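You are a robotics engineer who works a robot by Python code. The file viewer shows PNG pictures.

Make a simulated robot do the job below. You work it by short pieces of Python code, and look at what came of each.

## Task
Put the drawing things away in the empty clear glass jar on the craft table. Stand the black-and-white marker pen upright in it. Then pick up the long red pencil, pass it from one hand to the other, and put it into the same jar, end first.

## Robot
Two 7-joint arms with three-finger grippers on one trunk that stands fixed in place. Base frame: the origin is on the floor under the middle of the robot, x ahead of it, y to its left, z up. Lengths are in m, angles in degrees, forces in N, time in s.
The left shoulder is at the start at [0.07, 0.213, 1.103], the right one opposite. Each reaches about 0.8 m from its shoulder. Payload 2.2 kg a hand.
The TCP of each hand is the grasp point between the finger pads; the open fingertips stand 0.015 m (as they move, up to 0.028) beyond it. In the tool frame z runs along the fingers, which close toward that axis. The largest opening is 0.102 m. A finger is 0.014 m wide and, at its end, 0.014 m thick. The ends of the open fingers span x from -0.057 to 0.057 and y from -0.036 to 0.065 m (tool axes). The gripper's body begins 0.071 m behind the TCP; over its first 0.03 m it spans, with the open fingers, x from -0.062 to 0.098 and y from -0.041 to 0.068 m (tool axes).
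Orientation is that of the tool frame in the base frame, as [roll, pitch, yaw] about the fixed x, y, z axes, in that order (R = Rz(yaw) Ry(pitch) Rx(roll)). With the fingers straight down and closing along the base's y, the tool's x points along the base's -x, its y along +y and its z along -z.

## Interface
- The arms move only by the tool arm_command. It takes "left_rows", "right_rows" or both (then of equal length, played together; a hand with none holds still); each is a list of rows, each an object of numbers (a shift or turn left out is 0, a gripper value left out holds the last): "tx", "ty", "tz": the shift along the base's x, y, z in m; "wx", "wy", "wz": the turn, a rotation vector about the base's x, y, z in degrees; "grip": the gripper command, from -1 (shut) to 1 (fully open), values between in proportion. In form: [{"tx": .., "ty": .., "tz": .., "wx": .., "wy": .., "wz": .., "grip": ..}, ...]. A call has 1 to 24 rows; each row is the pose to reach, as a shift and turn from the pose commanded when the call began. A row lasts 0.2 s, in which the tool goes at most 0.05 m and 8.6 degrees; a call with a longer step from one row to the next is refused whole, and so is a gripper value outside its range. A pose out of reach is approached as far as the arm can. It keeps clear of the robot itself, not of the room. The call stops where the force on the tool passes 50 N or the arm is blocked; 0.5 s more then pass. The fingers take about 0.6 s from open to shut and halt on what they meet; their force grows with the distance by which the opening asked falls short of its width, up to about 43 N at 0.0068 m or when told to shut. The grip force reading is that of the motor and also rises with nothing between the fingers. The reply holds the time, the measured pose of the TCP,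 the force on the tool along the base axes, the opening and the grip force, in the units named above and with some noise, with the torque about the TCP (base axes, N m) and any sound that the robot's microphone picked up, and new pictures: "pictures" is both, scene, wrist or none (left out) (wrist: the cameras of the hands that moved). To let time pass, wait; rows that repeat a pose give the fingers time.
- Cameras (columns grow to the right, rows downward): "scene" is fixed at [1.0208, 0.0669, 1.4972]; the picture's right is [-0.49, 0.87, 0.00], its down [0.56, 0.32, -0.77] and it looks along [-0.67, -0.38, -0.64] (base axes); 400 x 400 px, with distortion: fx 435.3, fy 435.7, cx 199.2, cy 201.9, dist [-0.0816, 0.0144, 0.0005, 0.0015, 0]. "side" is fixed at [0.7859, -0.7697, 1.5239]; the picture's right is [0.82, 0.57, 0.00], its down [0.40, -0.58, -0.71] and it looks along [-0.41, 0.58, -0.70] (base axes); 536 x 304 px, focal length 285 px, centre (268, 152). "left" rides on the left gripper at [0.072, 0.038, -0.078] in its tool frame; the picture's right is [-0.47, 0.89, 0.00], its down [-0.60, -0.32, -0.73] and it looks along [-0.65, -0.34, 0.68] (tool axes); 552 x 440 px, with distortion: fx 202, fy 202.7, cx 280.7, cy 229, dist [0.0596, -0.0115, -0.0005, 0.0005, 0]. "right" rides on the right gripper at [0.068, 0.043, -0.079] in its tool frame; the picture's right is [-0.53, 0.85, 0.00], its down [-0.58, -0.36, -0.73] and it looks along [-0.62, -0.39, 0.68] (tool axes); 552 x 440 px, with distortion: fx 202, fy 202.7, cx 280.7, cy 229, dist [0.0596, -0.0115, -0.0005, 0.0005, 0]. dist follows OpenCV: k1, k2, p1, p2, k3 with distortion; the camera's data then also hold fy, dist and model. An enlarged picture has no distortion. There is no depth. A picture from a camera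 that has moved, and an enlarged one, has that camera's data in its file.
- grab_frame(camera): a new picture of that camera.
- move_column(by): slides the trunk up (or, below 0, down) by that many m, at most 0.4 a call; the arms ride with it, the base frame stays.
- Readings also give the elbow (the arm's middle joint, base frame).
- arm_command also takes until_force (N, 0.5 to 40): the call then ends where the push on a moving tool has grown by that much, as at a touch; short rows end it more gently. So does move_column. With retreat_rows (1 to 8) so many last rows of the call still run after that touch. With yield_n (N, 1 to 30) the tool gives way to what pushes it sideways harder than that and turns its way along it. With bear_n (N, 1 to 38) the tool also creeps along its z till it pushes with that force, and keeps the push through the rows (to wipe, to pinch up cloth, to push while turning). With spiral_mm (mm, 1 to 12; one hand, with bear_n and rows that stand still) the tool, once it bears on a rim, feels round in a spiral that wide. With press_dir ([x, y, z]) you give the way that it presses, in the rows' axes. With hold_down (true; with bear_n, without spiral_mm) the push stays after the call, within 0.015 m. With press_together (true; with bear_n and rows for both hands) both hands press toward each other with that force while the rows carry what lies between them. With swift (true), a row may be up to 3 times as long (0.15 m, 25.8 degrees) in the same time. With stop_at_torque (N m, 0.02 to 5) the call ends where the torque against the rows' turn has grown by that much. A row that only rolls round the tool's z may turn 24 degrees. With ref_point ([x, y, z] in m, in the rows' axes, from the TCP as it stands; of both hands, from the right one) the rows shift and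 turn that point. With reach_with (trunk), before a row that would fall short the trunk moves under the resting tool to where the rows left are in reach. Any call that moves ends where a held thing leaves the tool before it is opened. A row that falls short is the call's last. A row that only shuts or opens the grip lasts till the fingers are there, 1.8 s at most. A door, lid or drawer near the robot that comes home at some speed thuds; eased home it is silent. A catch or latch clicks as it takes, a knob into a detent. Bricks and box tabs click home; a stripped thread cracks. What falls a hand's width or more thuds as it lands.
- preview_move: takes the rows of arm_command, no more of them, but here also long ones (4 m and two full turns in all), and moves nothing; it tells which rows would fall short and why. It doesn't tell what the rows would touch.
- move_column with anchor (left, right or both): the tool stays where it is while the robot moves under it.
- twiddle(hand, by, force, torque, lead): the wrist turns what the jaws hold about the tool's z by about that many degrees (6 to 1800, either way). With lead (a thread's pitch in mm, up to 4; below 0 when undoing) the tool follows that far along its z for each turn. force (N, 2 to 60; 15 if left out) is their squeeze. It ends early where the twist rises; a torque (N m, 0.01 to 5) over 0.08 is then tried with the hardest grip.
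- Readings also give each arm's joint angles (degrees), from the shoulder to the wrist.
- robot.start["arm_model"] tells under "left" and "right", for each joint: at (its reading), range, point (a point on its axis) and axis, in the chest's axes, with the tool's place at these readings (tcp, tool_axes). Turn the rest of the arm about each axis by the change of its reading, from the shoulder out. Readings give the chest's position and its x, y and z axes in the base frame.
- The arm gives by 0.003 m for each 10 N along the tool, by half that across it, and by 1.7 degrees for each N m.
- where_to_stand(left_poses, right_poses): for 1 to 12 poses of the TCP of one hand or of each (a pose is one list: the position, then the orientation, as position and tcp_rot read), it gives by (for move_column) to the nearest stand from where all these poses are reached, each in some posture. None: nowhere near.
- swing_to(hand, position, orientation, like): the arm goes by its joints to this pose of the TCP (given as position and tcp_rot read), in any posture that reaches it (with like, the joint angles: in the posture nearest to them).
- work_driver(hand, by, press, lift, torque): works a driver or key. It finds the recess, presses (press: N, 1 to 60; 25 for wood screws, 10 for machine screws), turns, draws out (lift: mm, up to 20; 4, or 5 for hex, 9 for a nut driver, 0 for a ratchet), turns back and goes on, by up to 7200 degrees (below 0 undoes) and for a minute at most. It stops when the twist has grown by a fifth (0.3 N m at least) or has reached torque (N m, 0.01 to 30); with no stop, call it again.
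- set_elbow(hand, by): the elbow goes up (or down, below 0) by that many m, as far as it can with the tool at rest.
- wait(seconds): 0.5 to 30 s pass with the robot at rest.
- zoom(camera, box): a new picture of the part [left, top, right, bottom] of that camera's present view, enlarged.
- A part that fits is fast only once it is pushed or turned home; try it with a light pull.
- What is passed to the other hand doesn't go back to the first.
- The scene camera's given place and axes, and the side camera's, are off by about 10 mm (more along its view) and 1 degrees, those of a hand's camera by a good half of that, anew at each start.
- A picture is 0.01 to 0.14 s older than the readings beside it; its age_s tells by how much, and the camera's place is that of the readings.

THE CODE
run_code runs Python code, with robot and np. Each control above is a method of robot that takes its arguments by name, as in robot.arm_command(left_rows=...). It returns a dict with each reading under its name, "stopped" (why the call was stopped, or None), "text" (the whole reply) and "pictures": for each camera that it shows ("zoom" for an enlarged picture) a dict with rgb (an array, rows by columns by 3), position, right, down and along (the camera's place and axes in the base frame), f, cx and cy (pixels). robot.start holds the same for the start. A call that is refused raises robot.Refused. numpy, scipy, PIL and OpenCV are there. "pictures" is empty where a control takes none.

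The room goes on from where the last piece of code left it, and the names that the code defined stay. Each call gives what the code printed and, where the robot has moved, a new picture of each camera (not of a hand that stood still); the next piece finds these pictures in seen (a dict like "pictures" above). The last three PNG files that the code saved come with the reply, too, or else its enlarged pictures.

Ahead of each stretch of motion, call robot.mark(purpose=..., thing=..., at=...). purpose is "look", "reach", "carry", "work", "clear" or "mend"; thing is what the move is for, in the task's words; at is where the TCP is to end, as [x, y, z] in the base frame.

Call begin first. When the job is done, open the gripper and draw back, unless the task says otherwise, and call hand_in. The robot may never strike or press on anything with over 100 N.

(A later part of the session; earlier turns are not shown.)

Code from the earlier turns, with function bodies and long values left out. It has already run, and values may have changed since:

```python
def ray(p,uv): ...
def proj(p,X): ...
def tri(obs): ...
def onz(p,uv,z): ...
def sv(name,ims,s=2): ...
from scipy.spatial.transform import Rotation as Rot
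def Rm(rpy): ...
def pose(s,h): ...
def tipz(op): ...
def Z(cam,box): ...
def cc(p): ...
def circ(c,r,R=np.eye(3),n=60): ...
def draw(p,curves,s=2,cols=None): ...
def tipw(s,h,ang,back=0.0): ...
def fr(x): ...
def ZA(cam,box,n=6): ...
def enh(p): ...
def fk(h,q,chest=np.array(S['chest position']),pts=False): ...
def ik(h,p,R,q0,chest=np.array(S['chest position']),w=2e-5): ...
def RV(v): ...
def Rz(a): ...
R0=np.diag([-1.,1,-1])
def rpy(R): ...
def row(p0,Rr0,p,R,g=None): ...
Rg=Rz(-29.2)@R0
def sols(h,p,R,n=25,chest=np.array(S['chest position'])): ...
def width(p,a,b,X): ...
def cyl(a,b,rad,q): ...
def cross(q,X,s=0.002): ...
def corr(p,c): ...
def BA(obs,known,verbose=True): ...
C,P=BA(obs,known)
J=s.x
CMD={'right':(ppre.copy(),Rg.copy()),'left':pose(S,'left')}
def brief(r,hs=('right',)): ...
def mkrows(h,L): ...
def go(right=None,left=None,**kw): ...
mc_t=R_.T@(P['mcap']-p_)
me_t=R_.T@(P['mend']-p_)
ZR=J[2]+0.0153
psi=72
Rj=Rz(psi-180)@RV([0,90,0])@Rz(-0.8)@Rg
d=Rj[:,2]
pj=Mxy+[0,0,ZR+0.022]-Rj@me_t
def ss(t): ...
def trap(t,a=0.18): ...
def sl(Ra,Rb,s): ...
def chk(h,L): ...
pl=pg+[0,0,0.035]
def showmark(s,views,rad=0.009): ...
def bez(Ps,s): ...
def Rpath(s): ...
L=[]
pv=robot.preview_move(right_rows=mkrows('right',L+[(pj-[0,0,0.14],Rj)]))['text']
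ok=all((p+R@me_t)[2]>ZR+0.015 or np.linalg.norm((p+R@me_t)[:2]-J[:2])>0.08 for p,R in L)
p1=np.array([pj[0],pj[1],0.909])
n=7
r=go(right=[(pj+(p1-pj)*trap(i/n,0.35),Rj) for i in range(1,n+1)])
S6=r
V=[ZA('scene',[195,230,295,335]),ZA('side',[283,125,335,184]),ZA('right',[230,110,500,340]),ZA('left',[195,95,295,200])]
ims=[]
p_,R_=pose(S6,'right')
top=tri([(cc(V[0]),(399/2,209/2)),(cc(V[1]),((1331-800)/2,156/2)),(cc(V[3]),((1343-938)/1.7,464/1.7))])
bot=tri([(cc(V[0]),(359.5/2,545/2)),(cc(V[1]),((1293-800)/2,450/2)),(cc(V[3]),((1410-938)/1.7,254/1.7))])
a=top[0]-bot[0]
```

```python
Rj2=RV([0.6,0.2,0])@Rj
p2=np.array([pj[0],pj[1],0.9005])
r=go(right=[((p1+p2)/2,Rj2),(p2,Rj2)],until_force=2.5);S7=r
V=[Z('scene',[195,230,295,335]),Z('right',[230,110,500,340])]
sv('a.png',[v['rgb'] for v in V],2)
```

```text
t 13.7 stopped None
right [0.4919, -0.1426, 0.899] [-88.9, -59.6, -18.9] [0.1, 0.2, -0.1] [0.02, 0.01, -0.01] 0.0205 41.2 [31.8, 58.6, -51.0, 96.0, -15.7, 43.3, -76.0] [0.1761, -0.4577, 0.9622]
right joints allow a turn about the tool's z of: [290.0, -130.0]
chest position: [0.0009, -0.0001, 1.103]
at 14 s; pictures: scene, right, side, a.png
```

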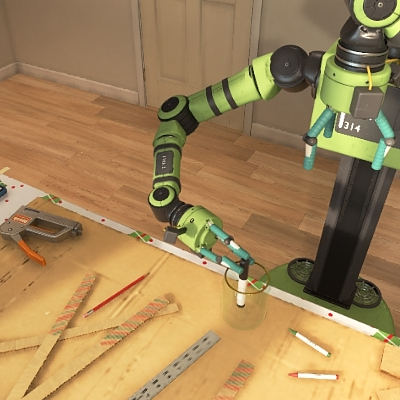

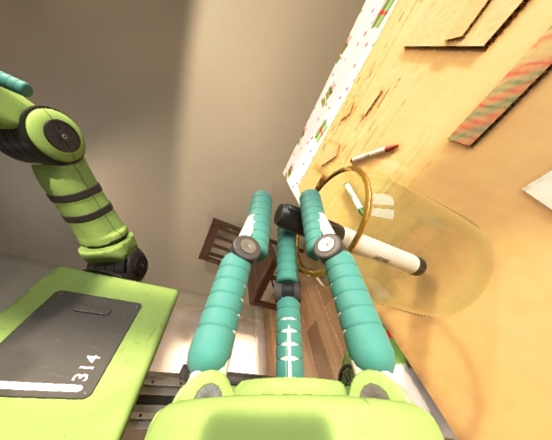

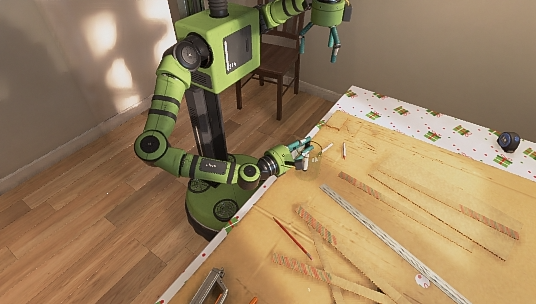

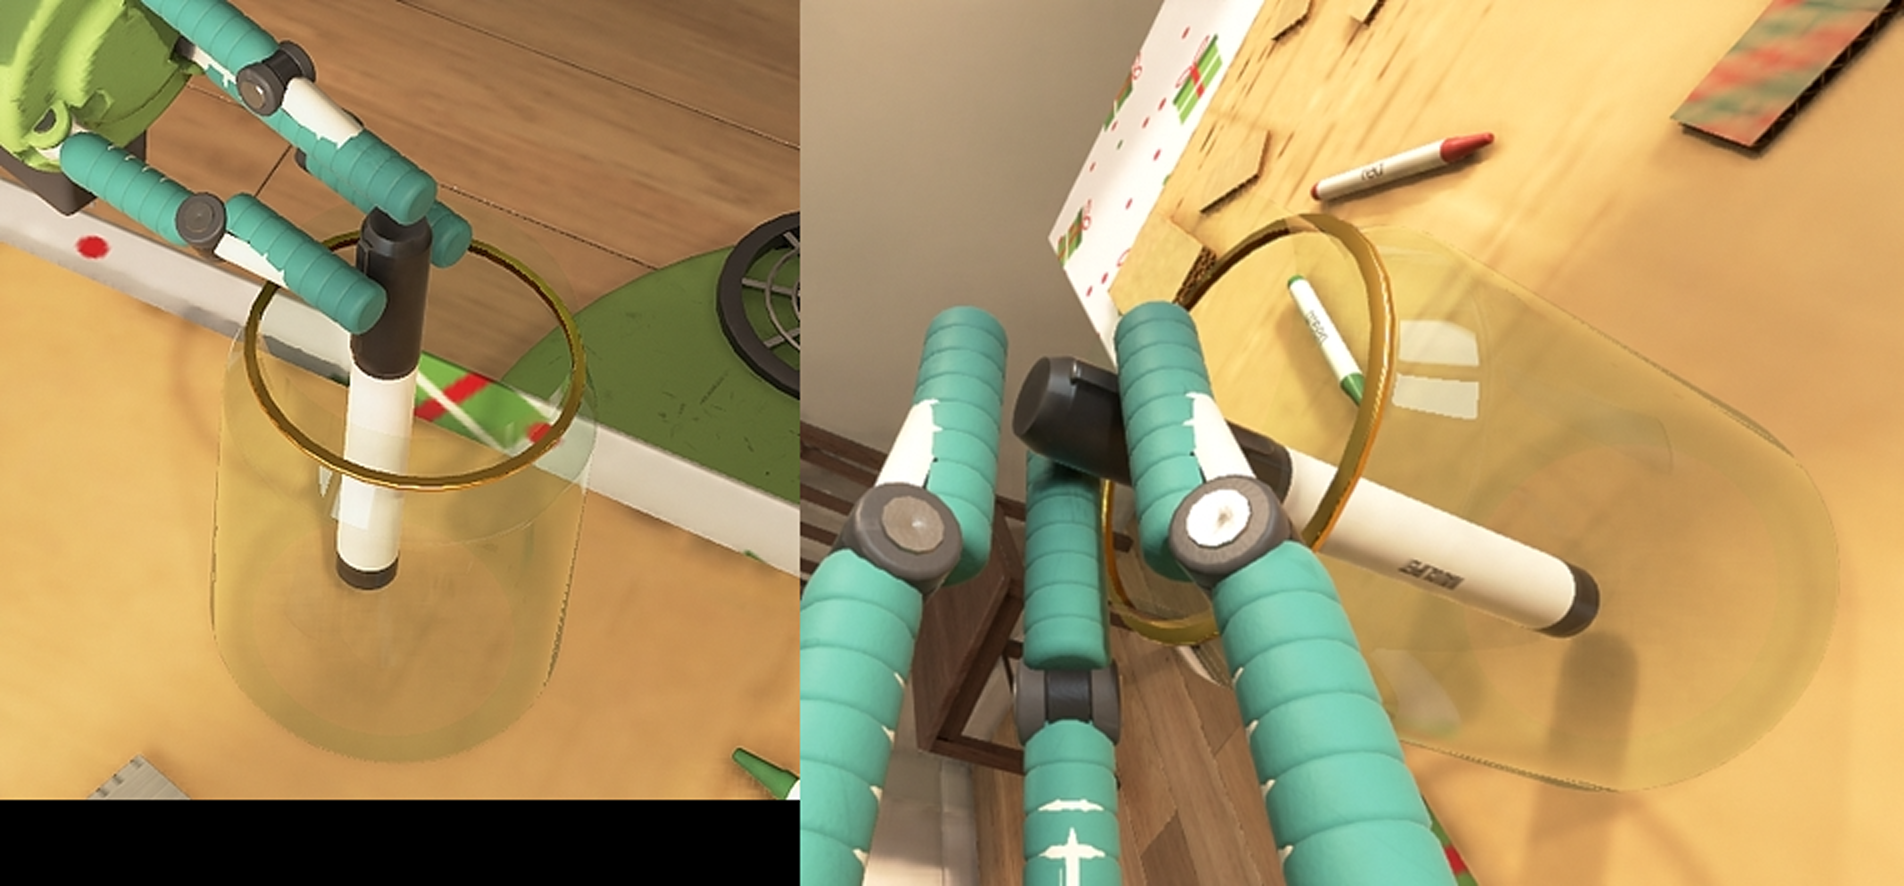

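```python
robot.mark(purpose='clear',thing='black-and-white marker pen',at=[float(x) for x in p2])
r=go(right=[(p2,Rj2,-0.42)]);S8=r
V=[Z('scene',[195,230,295,335]),Z('right',[230,110,500,340])]
sv('a.png',[v['rgb'] for v in V],2)
```

```text
t 14.3 stopped None
right [0.4914, -0.1424, 0.9017] [-88.9, -59.6, -18.9] [-1.1, -0.1, 1.3] [-0.03, 0.01, -0.02] 0.0278 0.0 [31.9, 58.7, -51.1, 96.0, -15.7, 43.3, -75.9] [0.1761, -0.4577, 0.9622]
right joints allow a turn about the tool's z of: [290.0, -130.0]
chest position: [0.0007, -0.0001, 1.103]
at 14 s; pictures: scene, right, side, a.png
```

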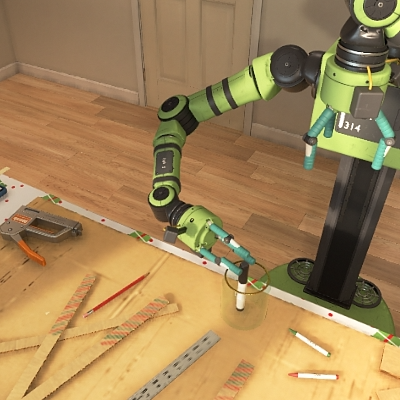

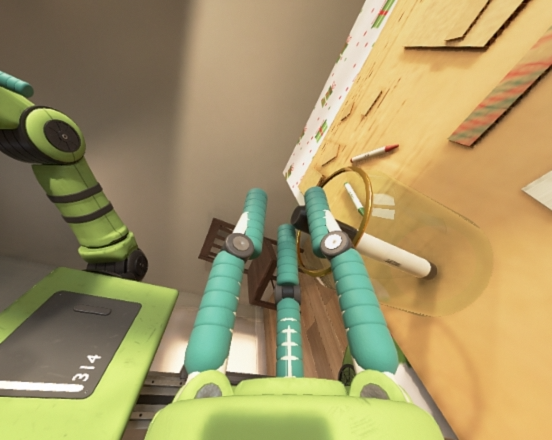

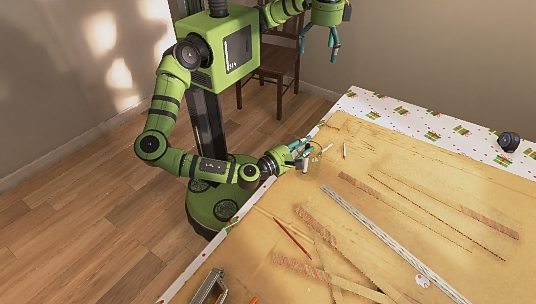

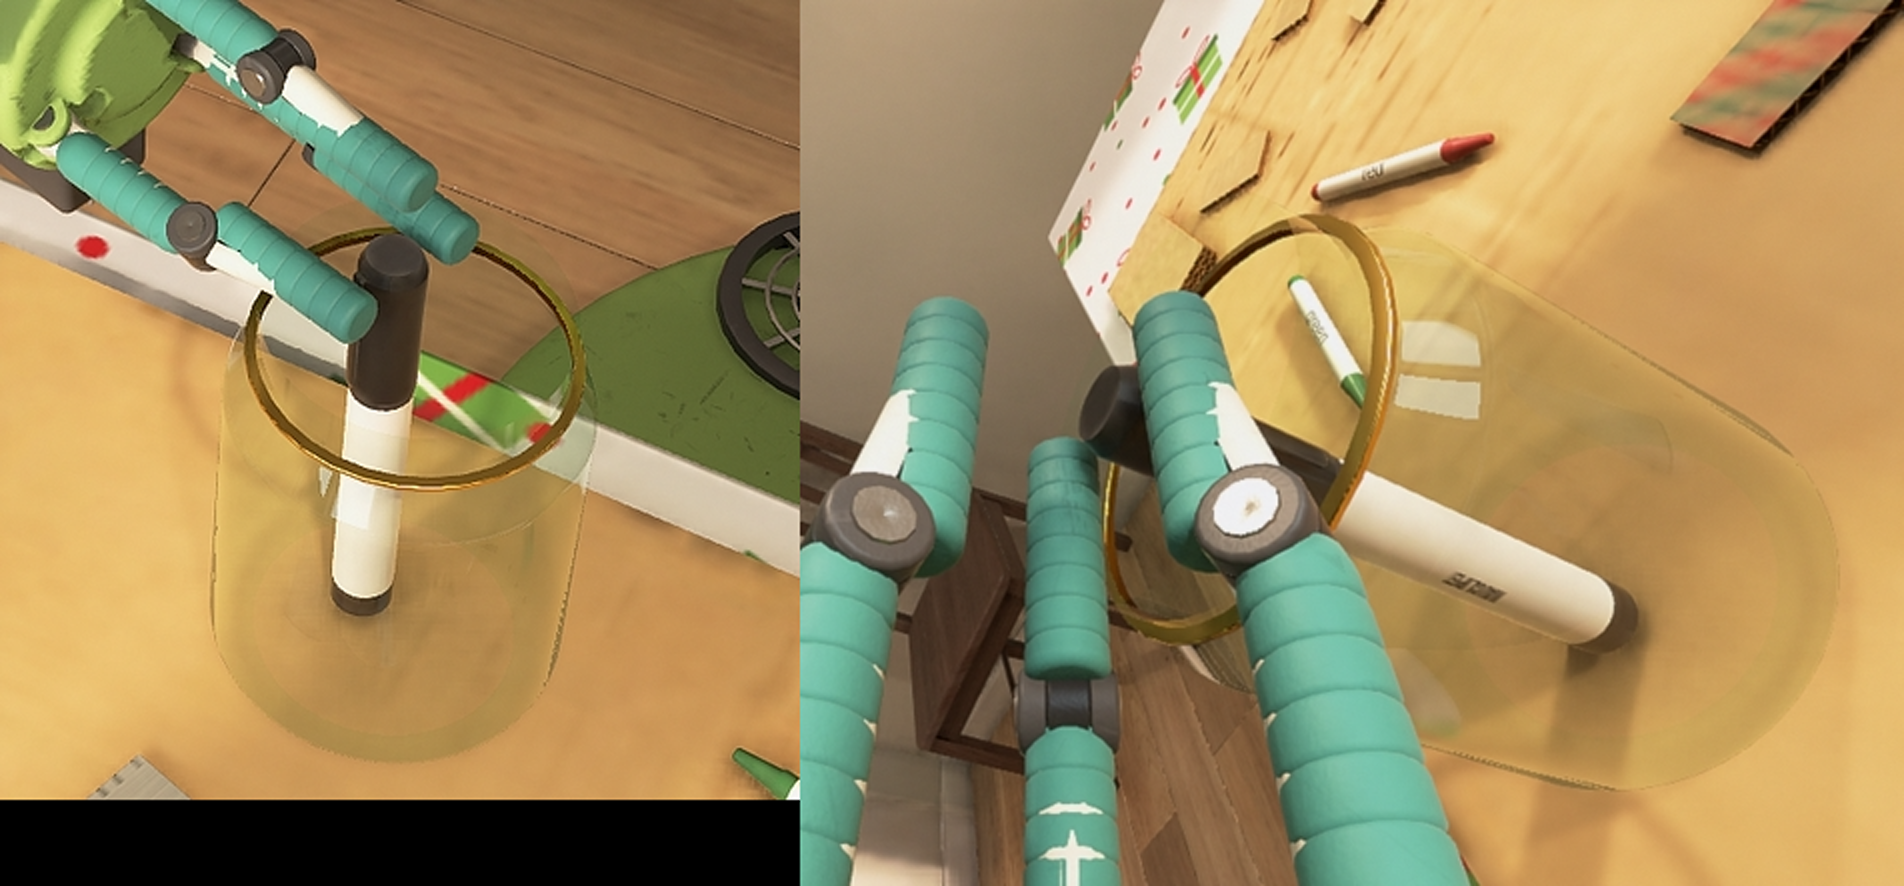

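```python
u=P['pend']-P['ptip'];Lp=np.linalg.norm(u);u[2]=0;u/=np.linalg.norm(u);hd=np.degrees(np.arctan2(u[1],u[0]));nn=np.array([-u[1],u[0],0]);print(Lp,hd)
Rp=Rz(hd-120)@R0
pp=P['ptip']+u*0.092-nn*0.0036;pp[2]=0.781
ppp=pp+[0,0,0.035]
pa=p2+[0,0,0.022]-d*0.006
L=[(p2+[0,0,0.008]-d*0.001,Rj2),(pa,Rj2)]
n=15
for i in range(1,n+1):
    t=i/n;s=(trap(0.12+0.88*t,0.25)-trap(0.12,0.25))/(1-trap(0.12,0.25))
    L.append((bez([pa,pa-d*0.08+[0,0,0.03],ppp+[0,0.02,0.09],ppp],s),sl(Rj2,Rp,trap(t/0.97,0.18)),-0.42+0.12*ss((t-0.2)/0.1)))
chk('right',L)
qq=np.array(S8['right_joint angles'])
for x in L:
    qq,e1,e2=ik('right',x[0],x[1],qq);print(x[0],x[0]+x[1]@[0.095,0.06,-0.08],x[0]+x[1]@[0,0,0.028],qq.round())
# handover
tilt=35;hpsi=80
dh=np.array([np.cos(np.radians(hpsi)),np.sin(np.radians(hpsi)),0]);ez=np.array([0,0,1.])
uh=-dh*np.sin(np.radians(tilt))-ez*np.cos(np.radians(tilt));zh=dh*np.cos(np.radians(tilt))-ez*np.sin(np.radians(tilt))
Rh=np.array([uh,np.cross(zh,uh),zh]).T@np.array([u,np.cross(-ez,u),-ez])@Rp
tip_t=Rp.T@(np.r_[P['ptip'][:2],0.7567]-pp);u_t=Rp.T@u
tipH=np.array([0.495,-0.125,1.06]);ph=tipH-Rh@tip_t;print(ph,tipH+uh*Lp)
print(robot.preview_move(right_rows=mkrows('right',L+[(pp,Rp),(ppp,Rp),(ph,Rh)]))['text'])
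def align(R,z):
    a=np.cross(R[:,2],z);return Rot.from_rotvec(a/np.linalg.norm(a)*np.arctan2(np.linalg.norm(a),R[:,2]@z)).as_matrix()@R
Rl=align(CMD['left'][1],uh);plh=tipH+uh*0.014
uf=-d*np.sin(np.radians(9))-ez*np.cos(np.radians(9));Rf=align(Rl,uf)
bf=np.array([J[0],J[1],0.757])+d*0.012
print(robot.preview_move(left_rows=mkrows('left',[(plh-uh*0.06,Rl),(plh,Rl),(bf-uf*0.16+[0,0,0.15],Rf),(bf-uf*0.16,Rf)]))['text'])
print(plh-uh*0.06,CMD['left'][0])
```

```text
0.17358950910922308 -17.356296571980597
[(0.008, 0.0), (0.015, 0.0), (0.012, 1.4), (0.017, 4.3), (0.022, 7.0), (0.024, 7.6), (0.025, 7.6), (0.027, 7.6), (0.027, 7.6), (0.027, 7.6), (0.027, 7.6), (0.026, 7.6), (0.024, 7.6), (0.019, 7.6), (0.013, 5.9), (0.008, 3.0), (0.003, 0.4)]
[ 0.4913 -0.1434  0.9085] [ 0.5613 -0.2508  0.9594] [ 0.4999 -0.1168  0.9087] [ 33.  59. -51.  97. -16.  43. -75.]
[ 0.4897 -0.1481  0.9225] [ 0.5598 -0.2555  0.9734] [ 0.4984 -0.1215  0.9227] [ 33.  61. -51.  99. -15.  43. -73.]
[ 0.4872 -0.1596  0.9263] [ 0.5577 -0.2657  0.9793] [ 0.4959 -0.133   0.9259] [ 34.  64. -51.  99. -15.  43. -72.]
[ 0.4869 -0.1765  0.9299] [ 0.5588 -0.2785  0.9888] [ 0.4955 -0.15    0.9273] [ 37.  67. -52. 100. -18.  44. -67.]
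[ 0.491  -0.198   0.9316] [ 0.5652 -0.2925  0.9992] [ 0.4994 -0.172   0.9256] [ 43.  70. -55.  99. -26.  46. -59.]
[ 0.4989 -0.2204  0.9305] [ 0.5761 -0.3057  1.0065] [ 0.507  -0.1953  0.9209] [ 49.  71. -58.  96. -34.  51. -50.]
[ 0.5098 -0.243   0.9267] [ 0.5903 -0.3182  1.0097] [ 0.5174 -0.2194  0.9138] [ 55.  70. -60.  92. -43.  56. -43.]
[ 0.5228 -0.2655  0.9204] [ 0.6068 -0.3297  1.0089] [ 0.5298 -0.2436  0.9043] [ 61.  68. -62.  87. -51.  63. -39.]
[ 0.537  -0.2872  0.9116] [ 0.6247 -0.3399  1.0041] [ 0.5433 -0.2676  0.8926] [ 66.  65. -65.  81. -58.  69. -36.]
[ 0.5514 -0.3076  0.9004] [ 0.6429 -0.3484  0.9953] [ 0.5568 -0.2906  0.8789] [ 70.  61. -67.  75. -65.  74. -35.]
[ 0.5651 -0.3263  0.887 ] [ 0.6604 -0.3549  0.9826] [ 0.5696 -0.3121  0.8633] [ 74.  57. -71.  68. -71.  78. -36.]
[ 0.5772 -0.3427  0.8715] [ 0.6763 -0.3591  0.966 ] [ 0.5807 -0.3316  0.846 ] [ 77.  53. -74.  62. -77.  81. -36.]
[ 0.5867 -0.3562  0.8541] [ 0.6896 -0.3607  0.9459] [ 0.5892 -0.3484  0.8273] [ 79.  48. -77.  56. -83.  82. -37.]
[ 0.5921 -0.3649  0.8382] [ 0.6985 -0.358   0.9257] [ 0.5935 -0.3605  0.8106] [ 80.  44. -81.  52. -88.  83. -36.]
[ 0.5943 -0.3696  0.8261] [ 0.7033 -0.3541  0.9092] [ 0.5948 -0.3679  0.7982] [ 80.  41. -84.  49. -92.  84. -35.]
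[ 0.5948 -0.3717  0.8186] [ 0.7051 -0.3521  0.899 ] [ 0.5948 -0.3715  0.7906] [ 80.  40. -85.  48. -94.  84. -35.]
[ 0.5948 -0.3723  0.816 ] [ 0.7053 -0.3521  0.896 ] [ 0.5948 -0.3723  0.788 ] [ 80.  40. -86.  48. -94.  84. -35.]
[ 0.4788 -0.1959  0.9986] [ 0.4777 -0.2231  0.9178]
every row is in reach
every row is in reach
[ 0.4996 -0.099   1.0977] [ 0.4521 -0.0133  1.1613]
at 14 s; pictures: scene, side
```

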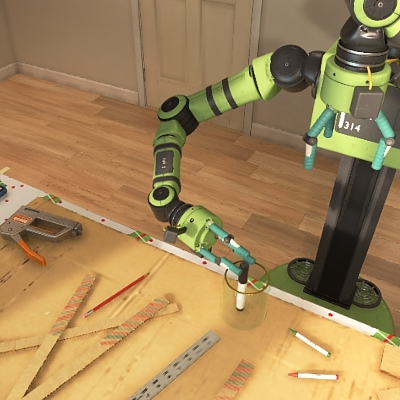

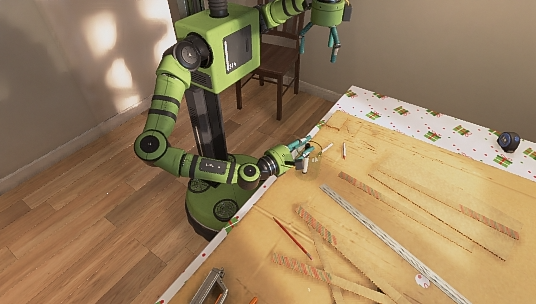

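```python
robot.mark(purpose='clear',thing='black-and-white marker pen',at=[float(x) for x in pa])
r=go(right=L[:2])
robot.mark(purpose='reach',thing='long red pencil',at=[float(x) for x in pp])
r=go(right=L[2:]);S9=r
V=[Z('right',[170,90,410,340]),Z('scene',[75,240,160,325]),Z('side',[262,205,322,265])]
ims=[]
for p in V:
    q=cc(p);ims.append(draw(p,cyl(P['ptip'],P['pend'],0.004,q)+[(q,circ(tipw(S9,'right',a,0.0015),0.007)) for a in(90,210,-30)],2))
sv('a.png',ims[:2],1);sv('b.png',ims[2:],1)
```

```text
t 15.2 stopped None
right [0.4892, -0.149, 0.923] [-89.1, -59.7, -18.8] [-0.1, 0.6, 0.0] [0.03, -0.02, 0.01] 0.0278 0.0 [33.1, 61.4, -50.3, 99.0, -15.4, 42.4, -73.1] [0.175, -0.4666, 0.974]
right joints allow a turn about the tool's z of: [290.0, -130.0]
chest position: [0.0006, -0.0001, 1.103]
t 18.6 stopped None
right [0.5946, -0.3725, 0.8146] [179.9, -0.1, 42.4] [0.7, -0.7, 0.3] [0.01, 0.02, -0.01] 0.0338 0.1 [80.5, 39.6, -86.3, 47.8, -93.8, 83.3, -34.2] [0.3205, -0.3806, 1.0656]
right joints allow a turn about the tool's z of: [200.0, -130.0]
chest position: [0.0008, -0.0001, 1.1026]
at 19 s; pictures: scene, right, side, a.png, b.png
```

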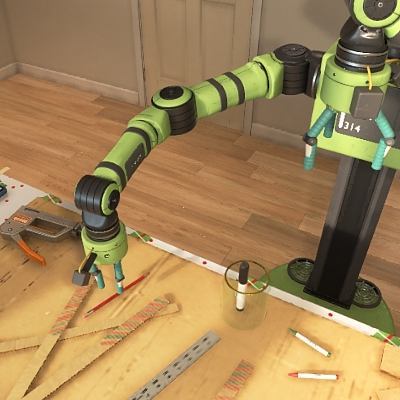

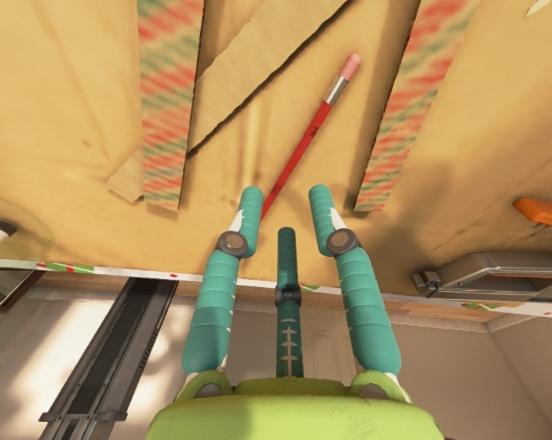

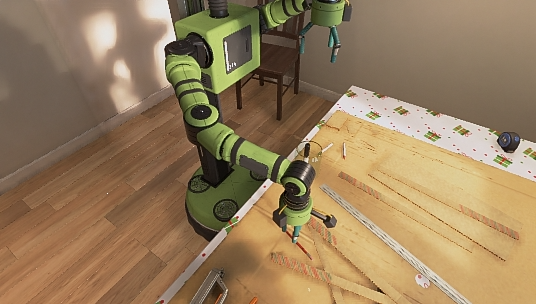

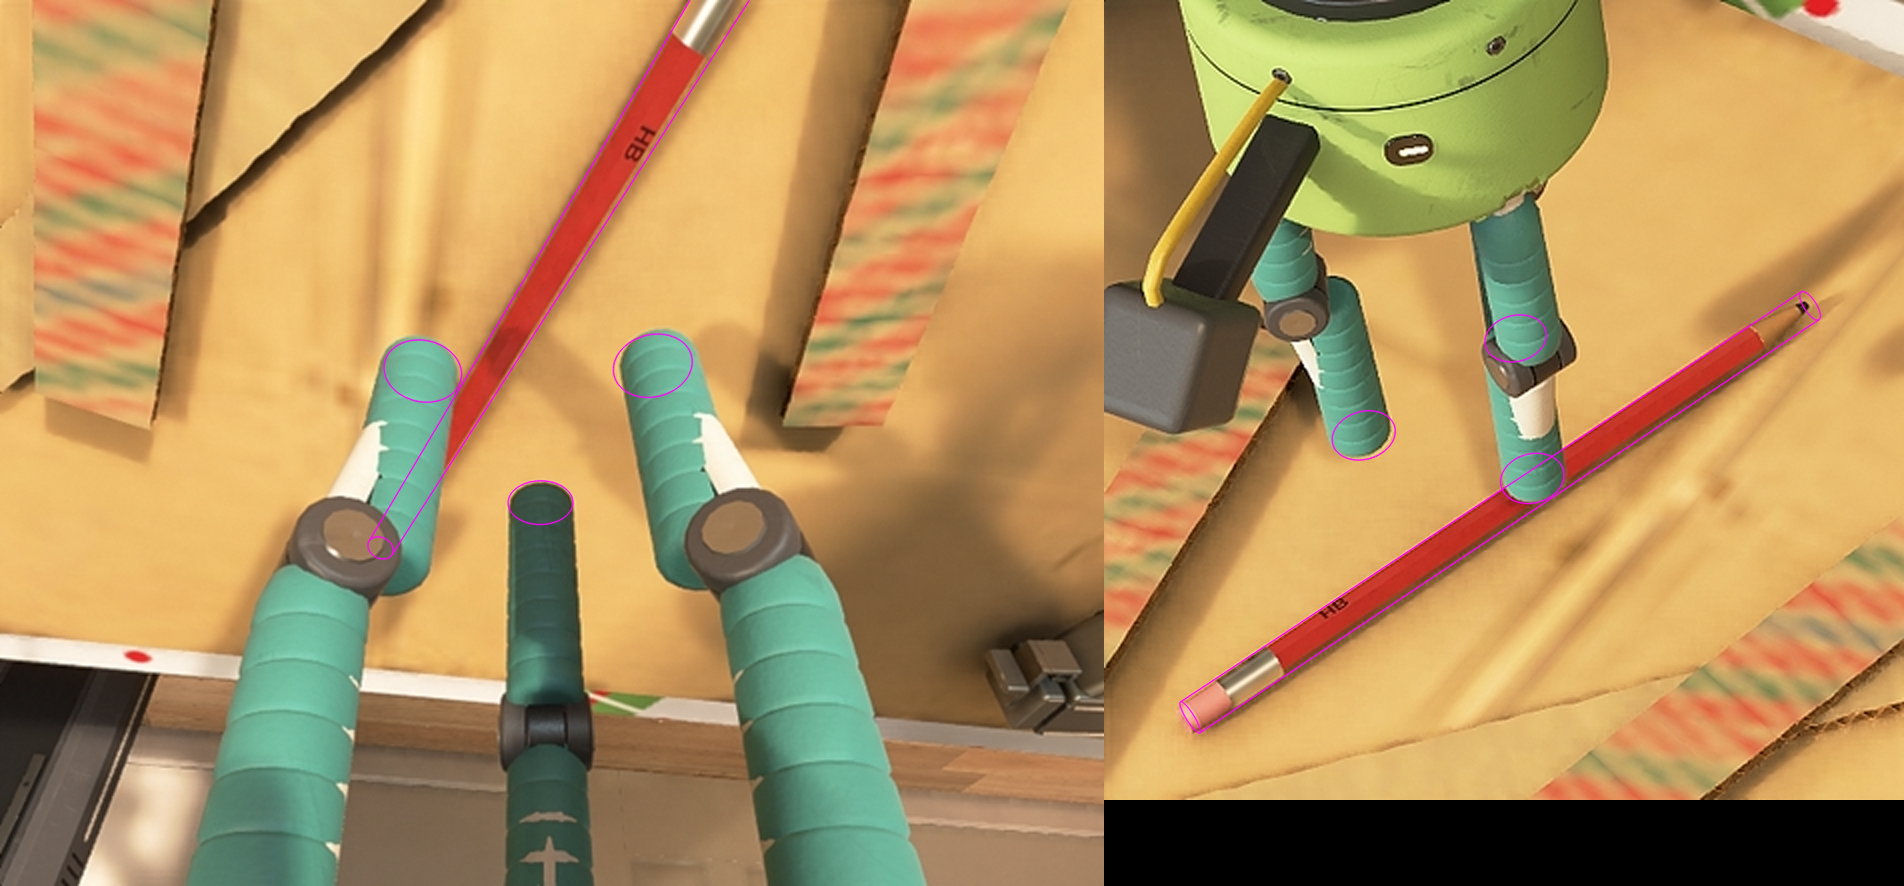

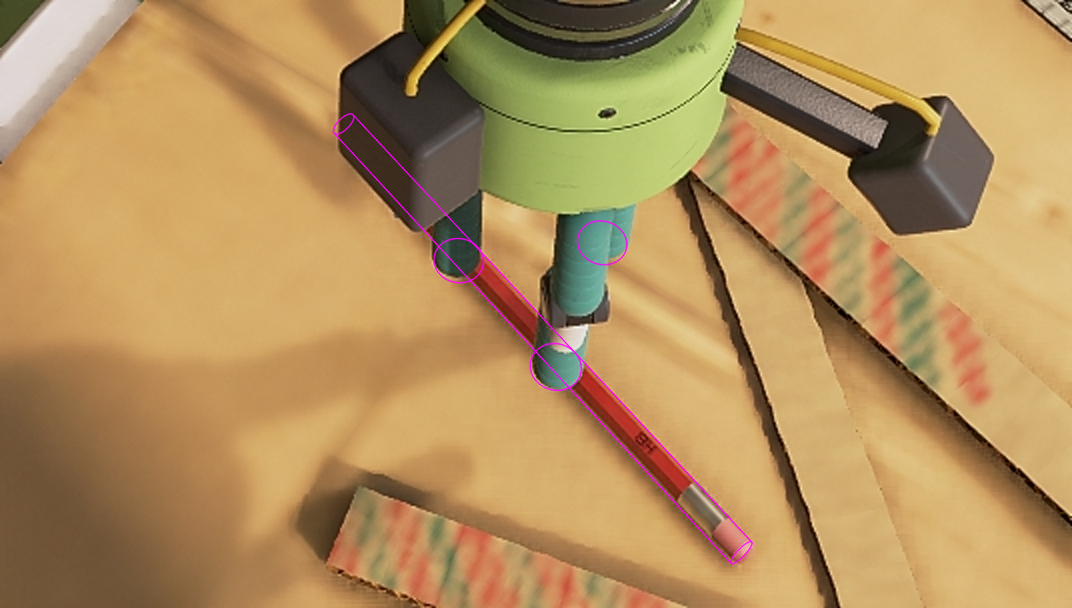

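```python
pp=pp+nn*0.0004
r=go(right=[(np.r_[pp[:2],z],Rp) for z in(0.800,0.787,0.784,0.782,0.7805,0.779)],until_force=2.5);S10=r
V=[Z('right',[200,130,380,290]),Z('scene',[75,250,155,330])]
sv('a.png',[v['rgb'] for v in V],2)
```

```text
t 21.2 stopped stopped in row 6 (right hand): the force on the tool changed by as much as was asked; the commanded pose now lies on the row's line, as far along as the tool got
right [0.596, -0.3716, 0.7828] [179.9, -0.1, 42.4] [0.3, 0.3, 0.2] [-0.02, 0.02, 0.01] 0.0338 0.1 [77.1, 37.6, -86.4, 44.1, -93.9, 79.6, -35.9] [0.3232, -0.3735, 1.045]
right joints allow a turn about the tool's z of: [210.0, -130.0]
chest position: [0.0008, -0.0001, 1.1025]
stopped in row 6 (right hand): the force on the tool changed by as much as was asked; the commanded pose now lies on the row's line, as far along as the tool got
at 21 s; pictures: scene, right, side, a.png
```

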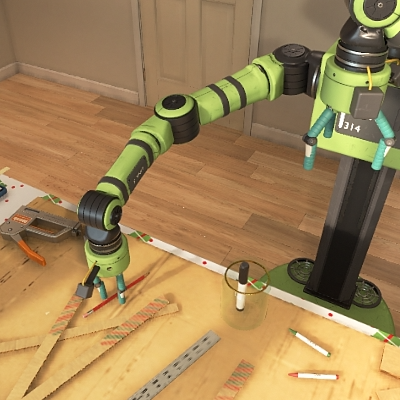

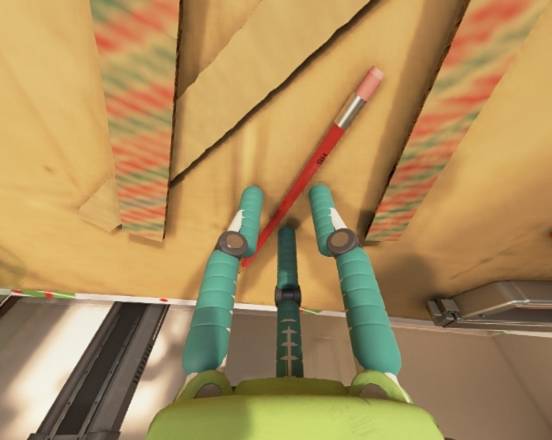

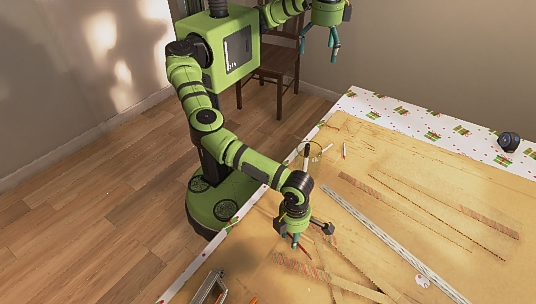

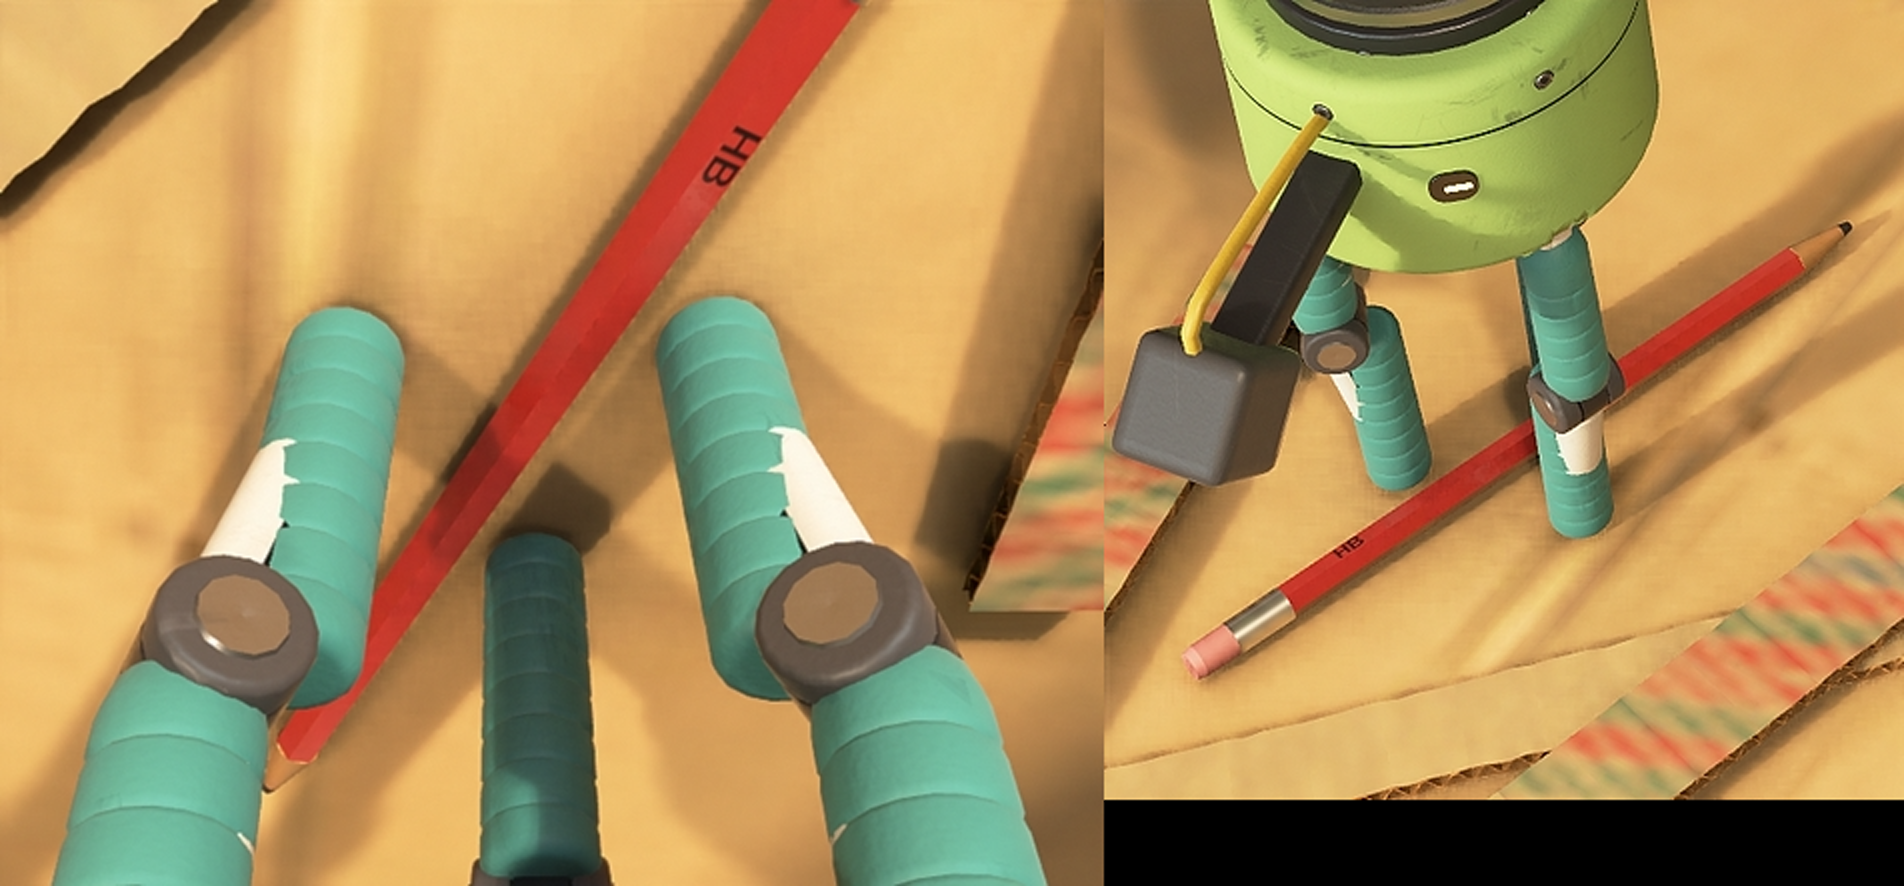

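```python
CMD['right']=(np.r_[pp[:2],0.782],Rp);pc=CMD['right'][0]
r=go(right=[(pc-[0,0,0.0004],Rp,-0.55),(pc-[0,0,0.001],Rp,-0.75),(pc-[0,0,0.001],Rp,-1)]);S11=r
V=[Z('right',[200,130,380,290]),Z('scene',[75,250,155,330])]
sv('a.png',[v['rgb'] for v in V],2)
```

```text
t 22.6 stopped None
right [0.5954, -0.3725, 0.7808] [179.9, -0.2, 42.5] [0.3, -0.3, 1.6] [0.0, 0.0, 0.02] 0.0106 41.9 [77.0, 37.6, -86.4, 44.0, -93.9, 79.5, -36.0] [0.321, -0.3754, 1.0456]
right joints allow a turn about the tool's z of: [210.0, -130.0]
chest position: [0.0006, 0.0001, 1.1026]
at 23 s; pictures: scene, right, side, a.png
```

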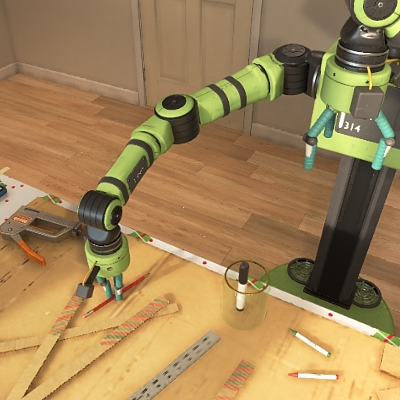

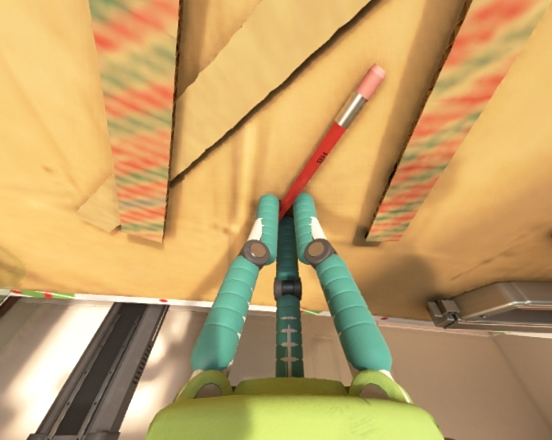

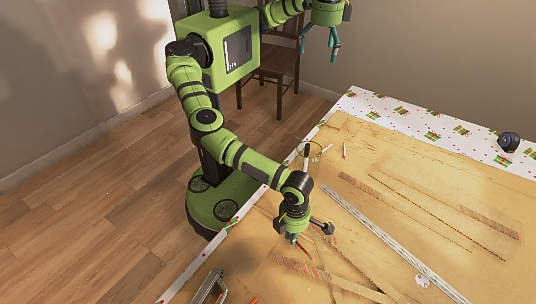

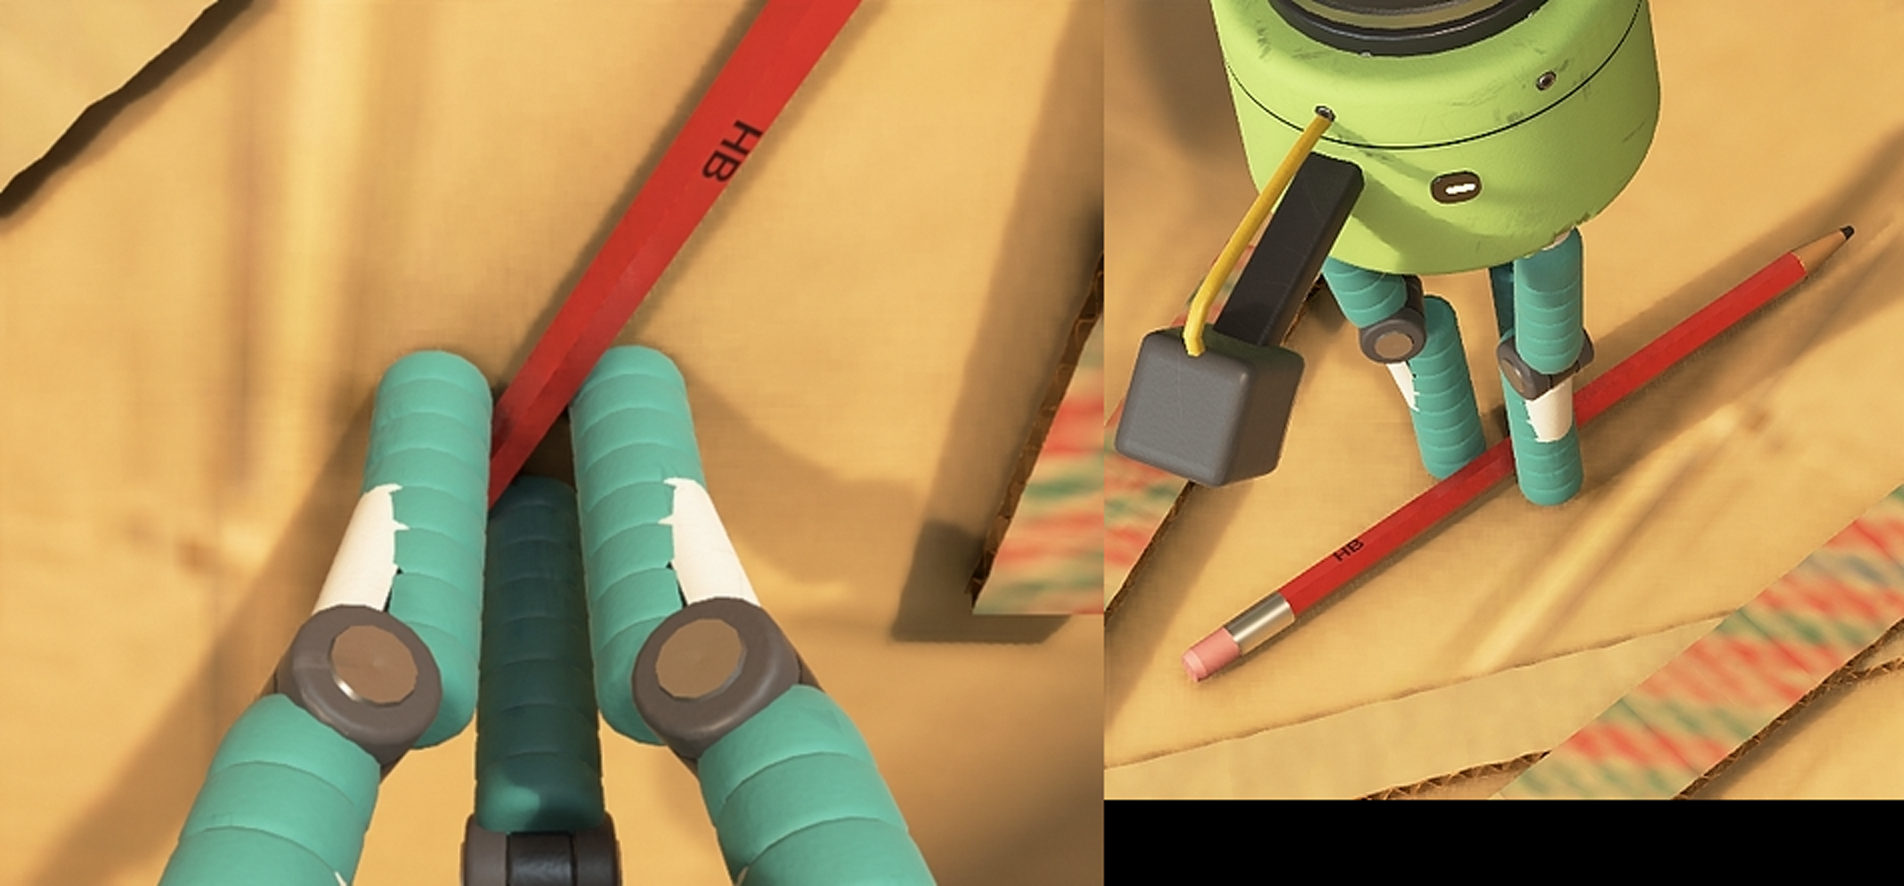

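```python
robot.mark(purpose='carry',thing='long red pencil',at=[float(x) for x in ph])
pc=CMD['right'][0]
r=go(right=[(pc+[0,0,z],Rp) for z in(0.008,0.024,0.035)]);S12=r
V=[Z('right',[200,130,380,290]),Z('scene',[75,240,155,320])]
sv('a.png',[v['rgb'] for v in V],2)
```

```text
t 23.8 stopped None
right [0.5966, -0.3723, 0.816] [180.0, -0.1, 42.5] [0.3, -0.4, 0.2] [-0.06, -0.02, 0.01] 0.0106 42.6 [80.4, 39.7, -86.1, 48.0, -93.9, 83.4, -34.2] [0.3157, -0.3848, 1.0657]
right joints allow a turn about the tool's z of: [200.0, -130.0]
chest position: [0.001, -0.0001, 1.1025]
at 24 s; pictures: scene, right, side, a.png
```

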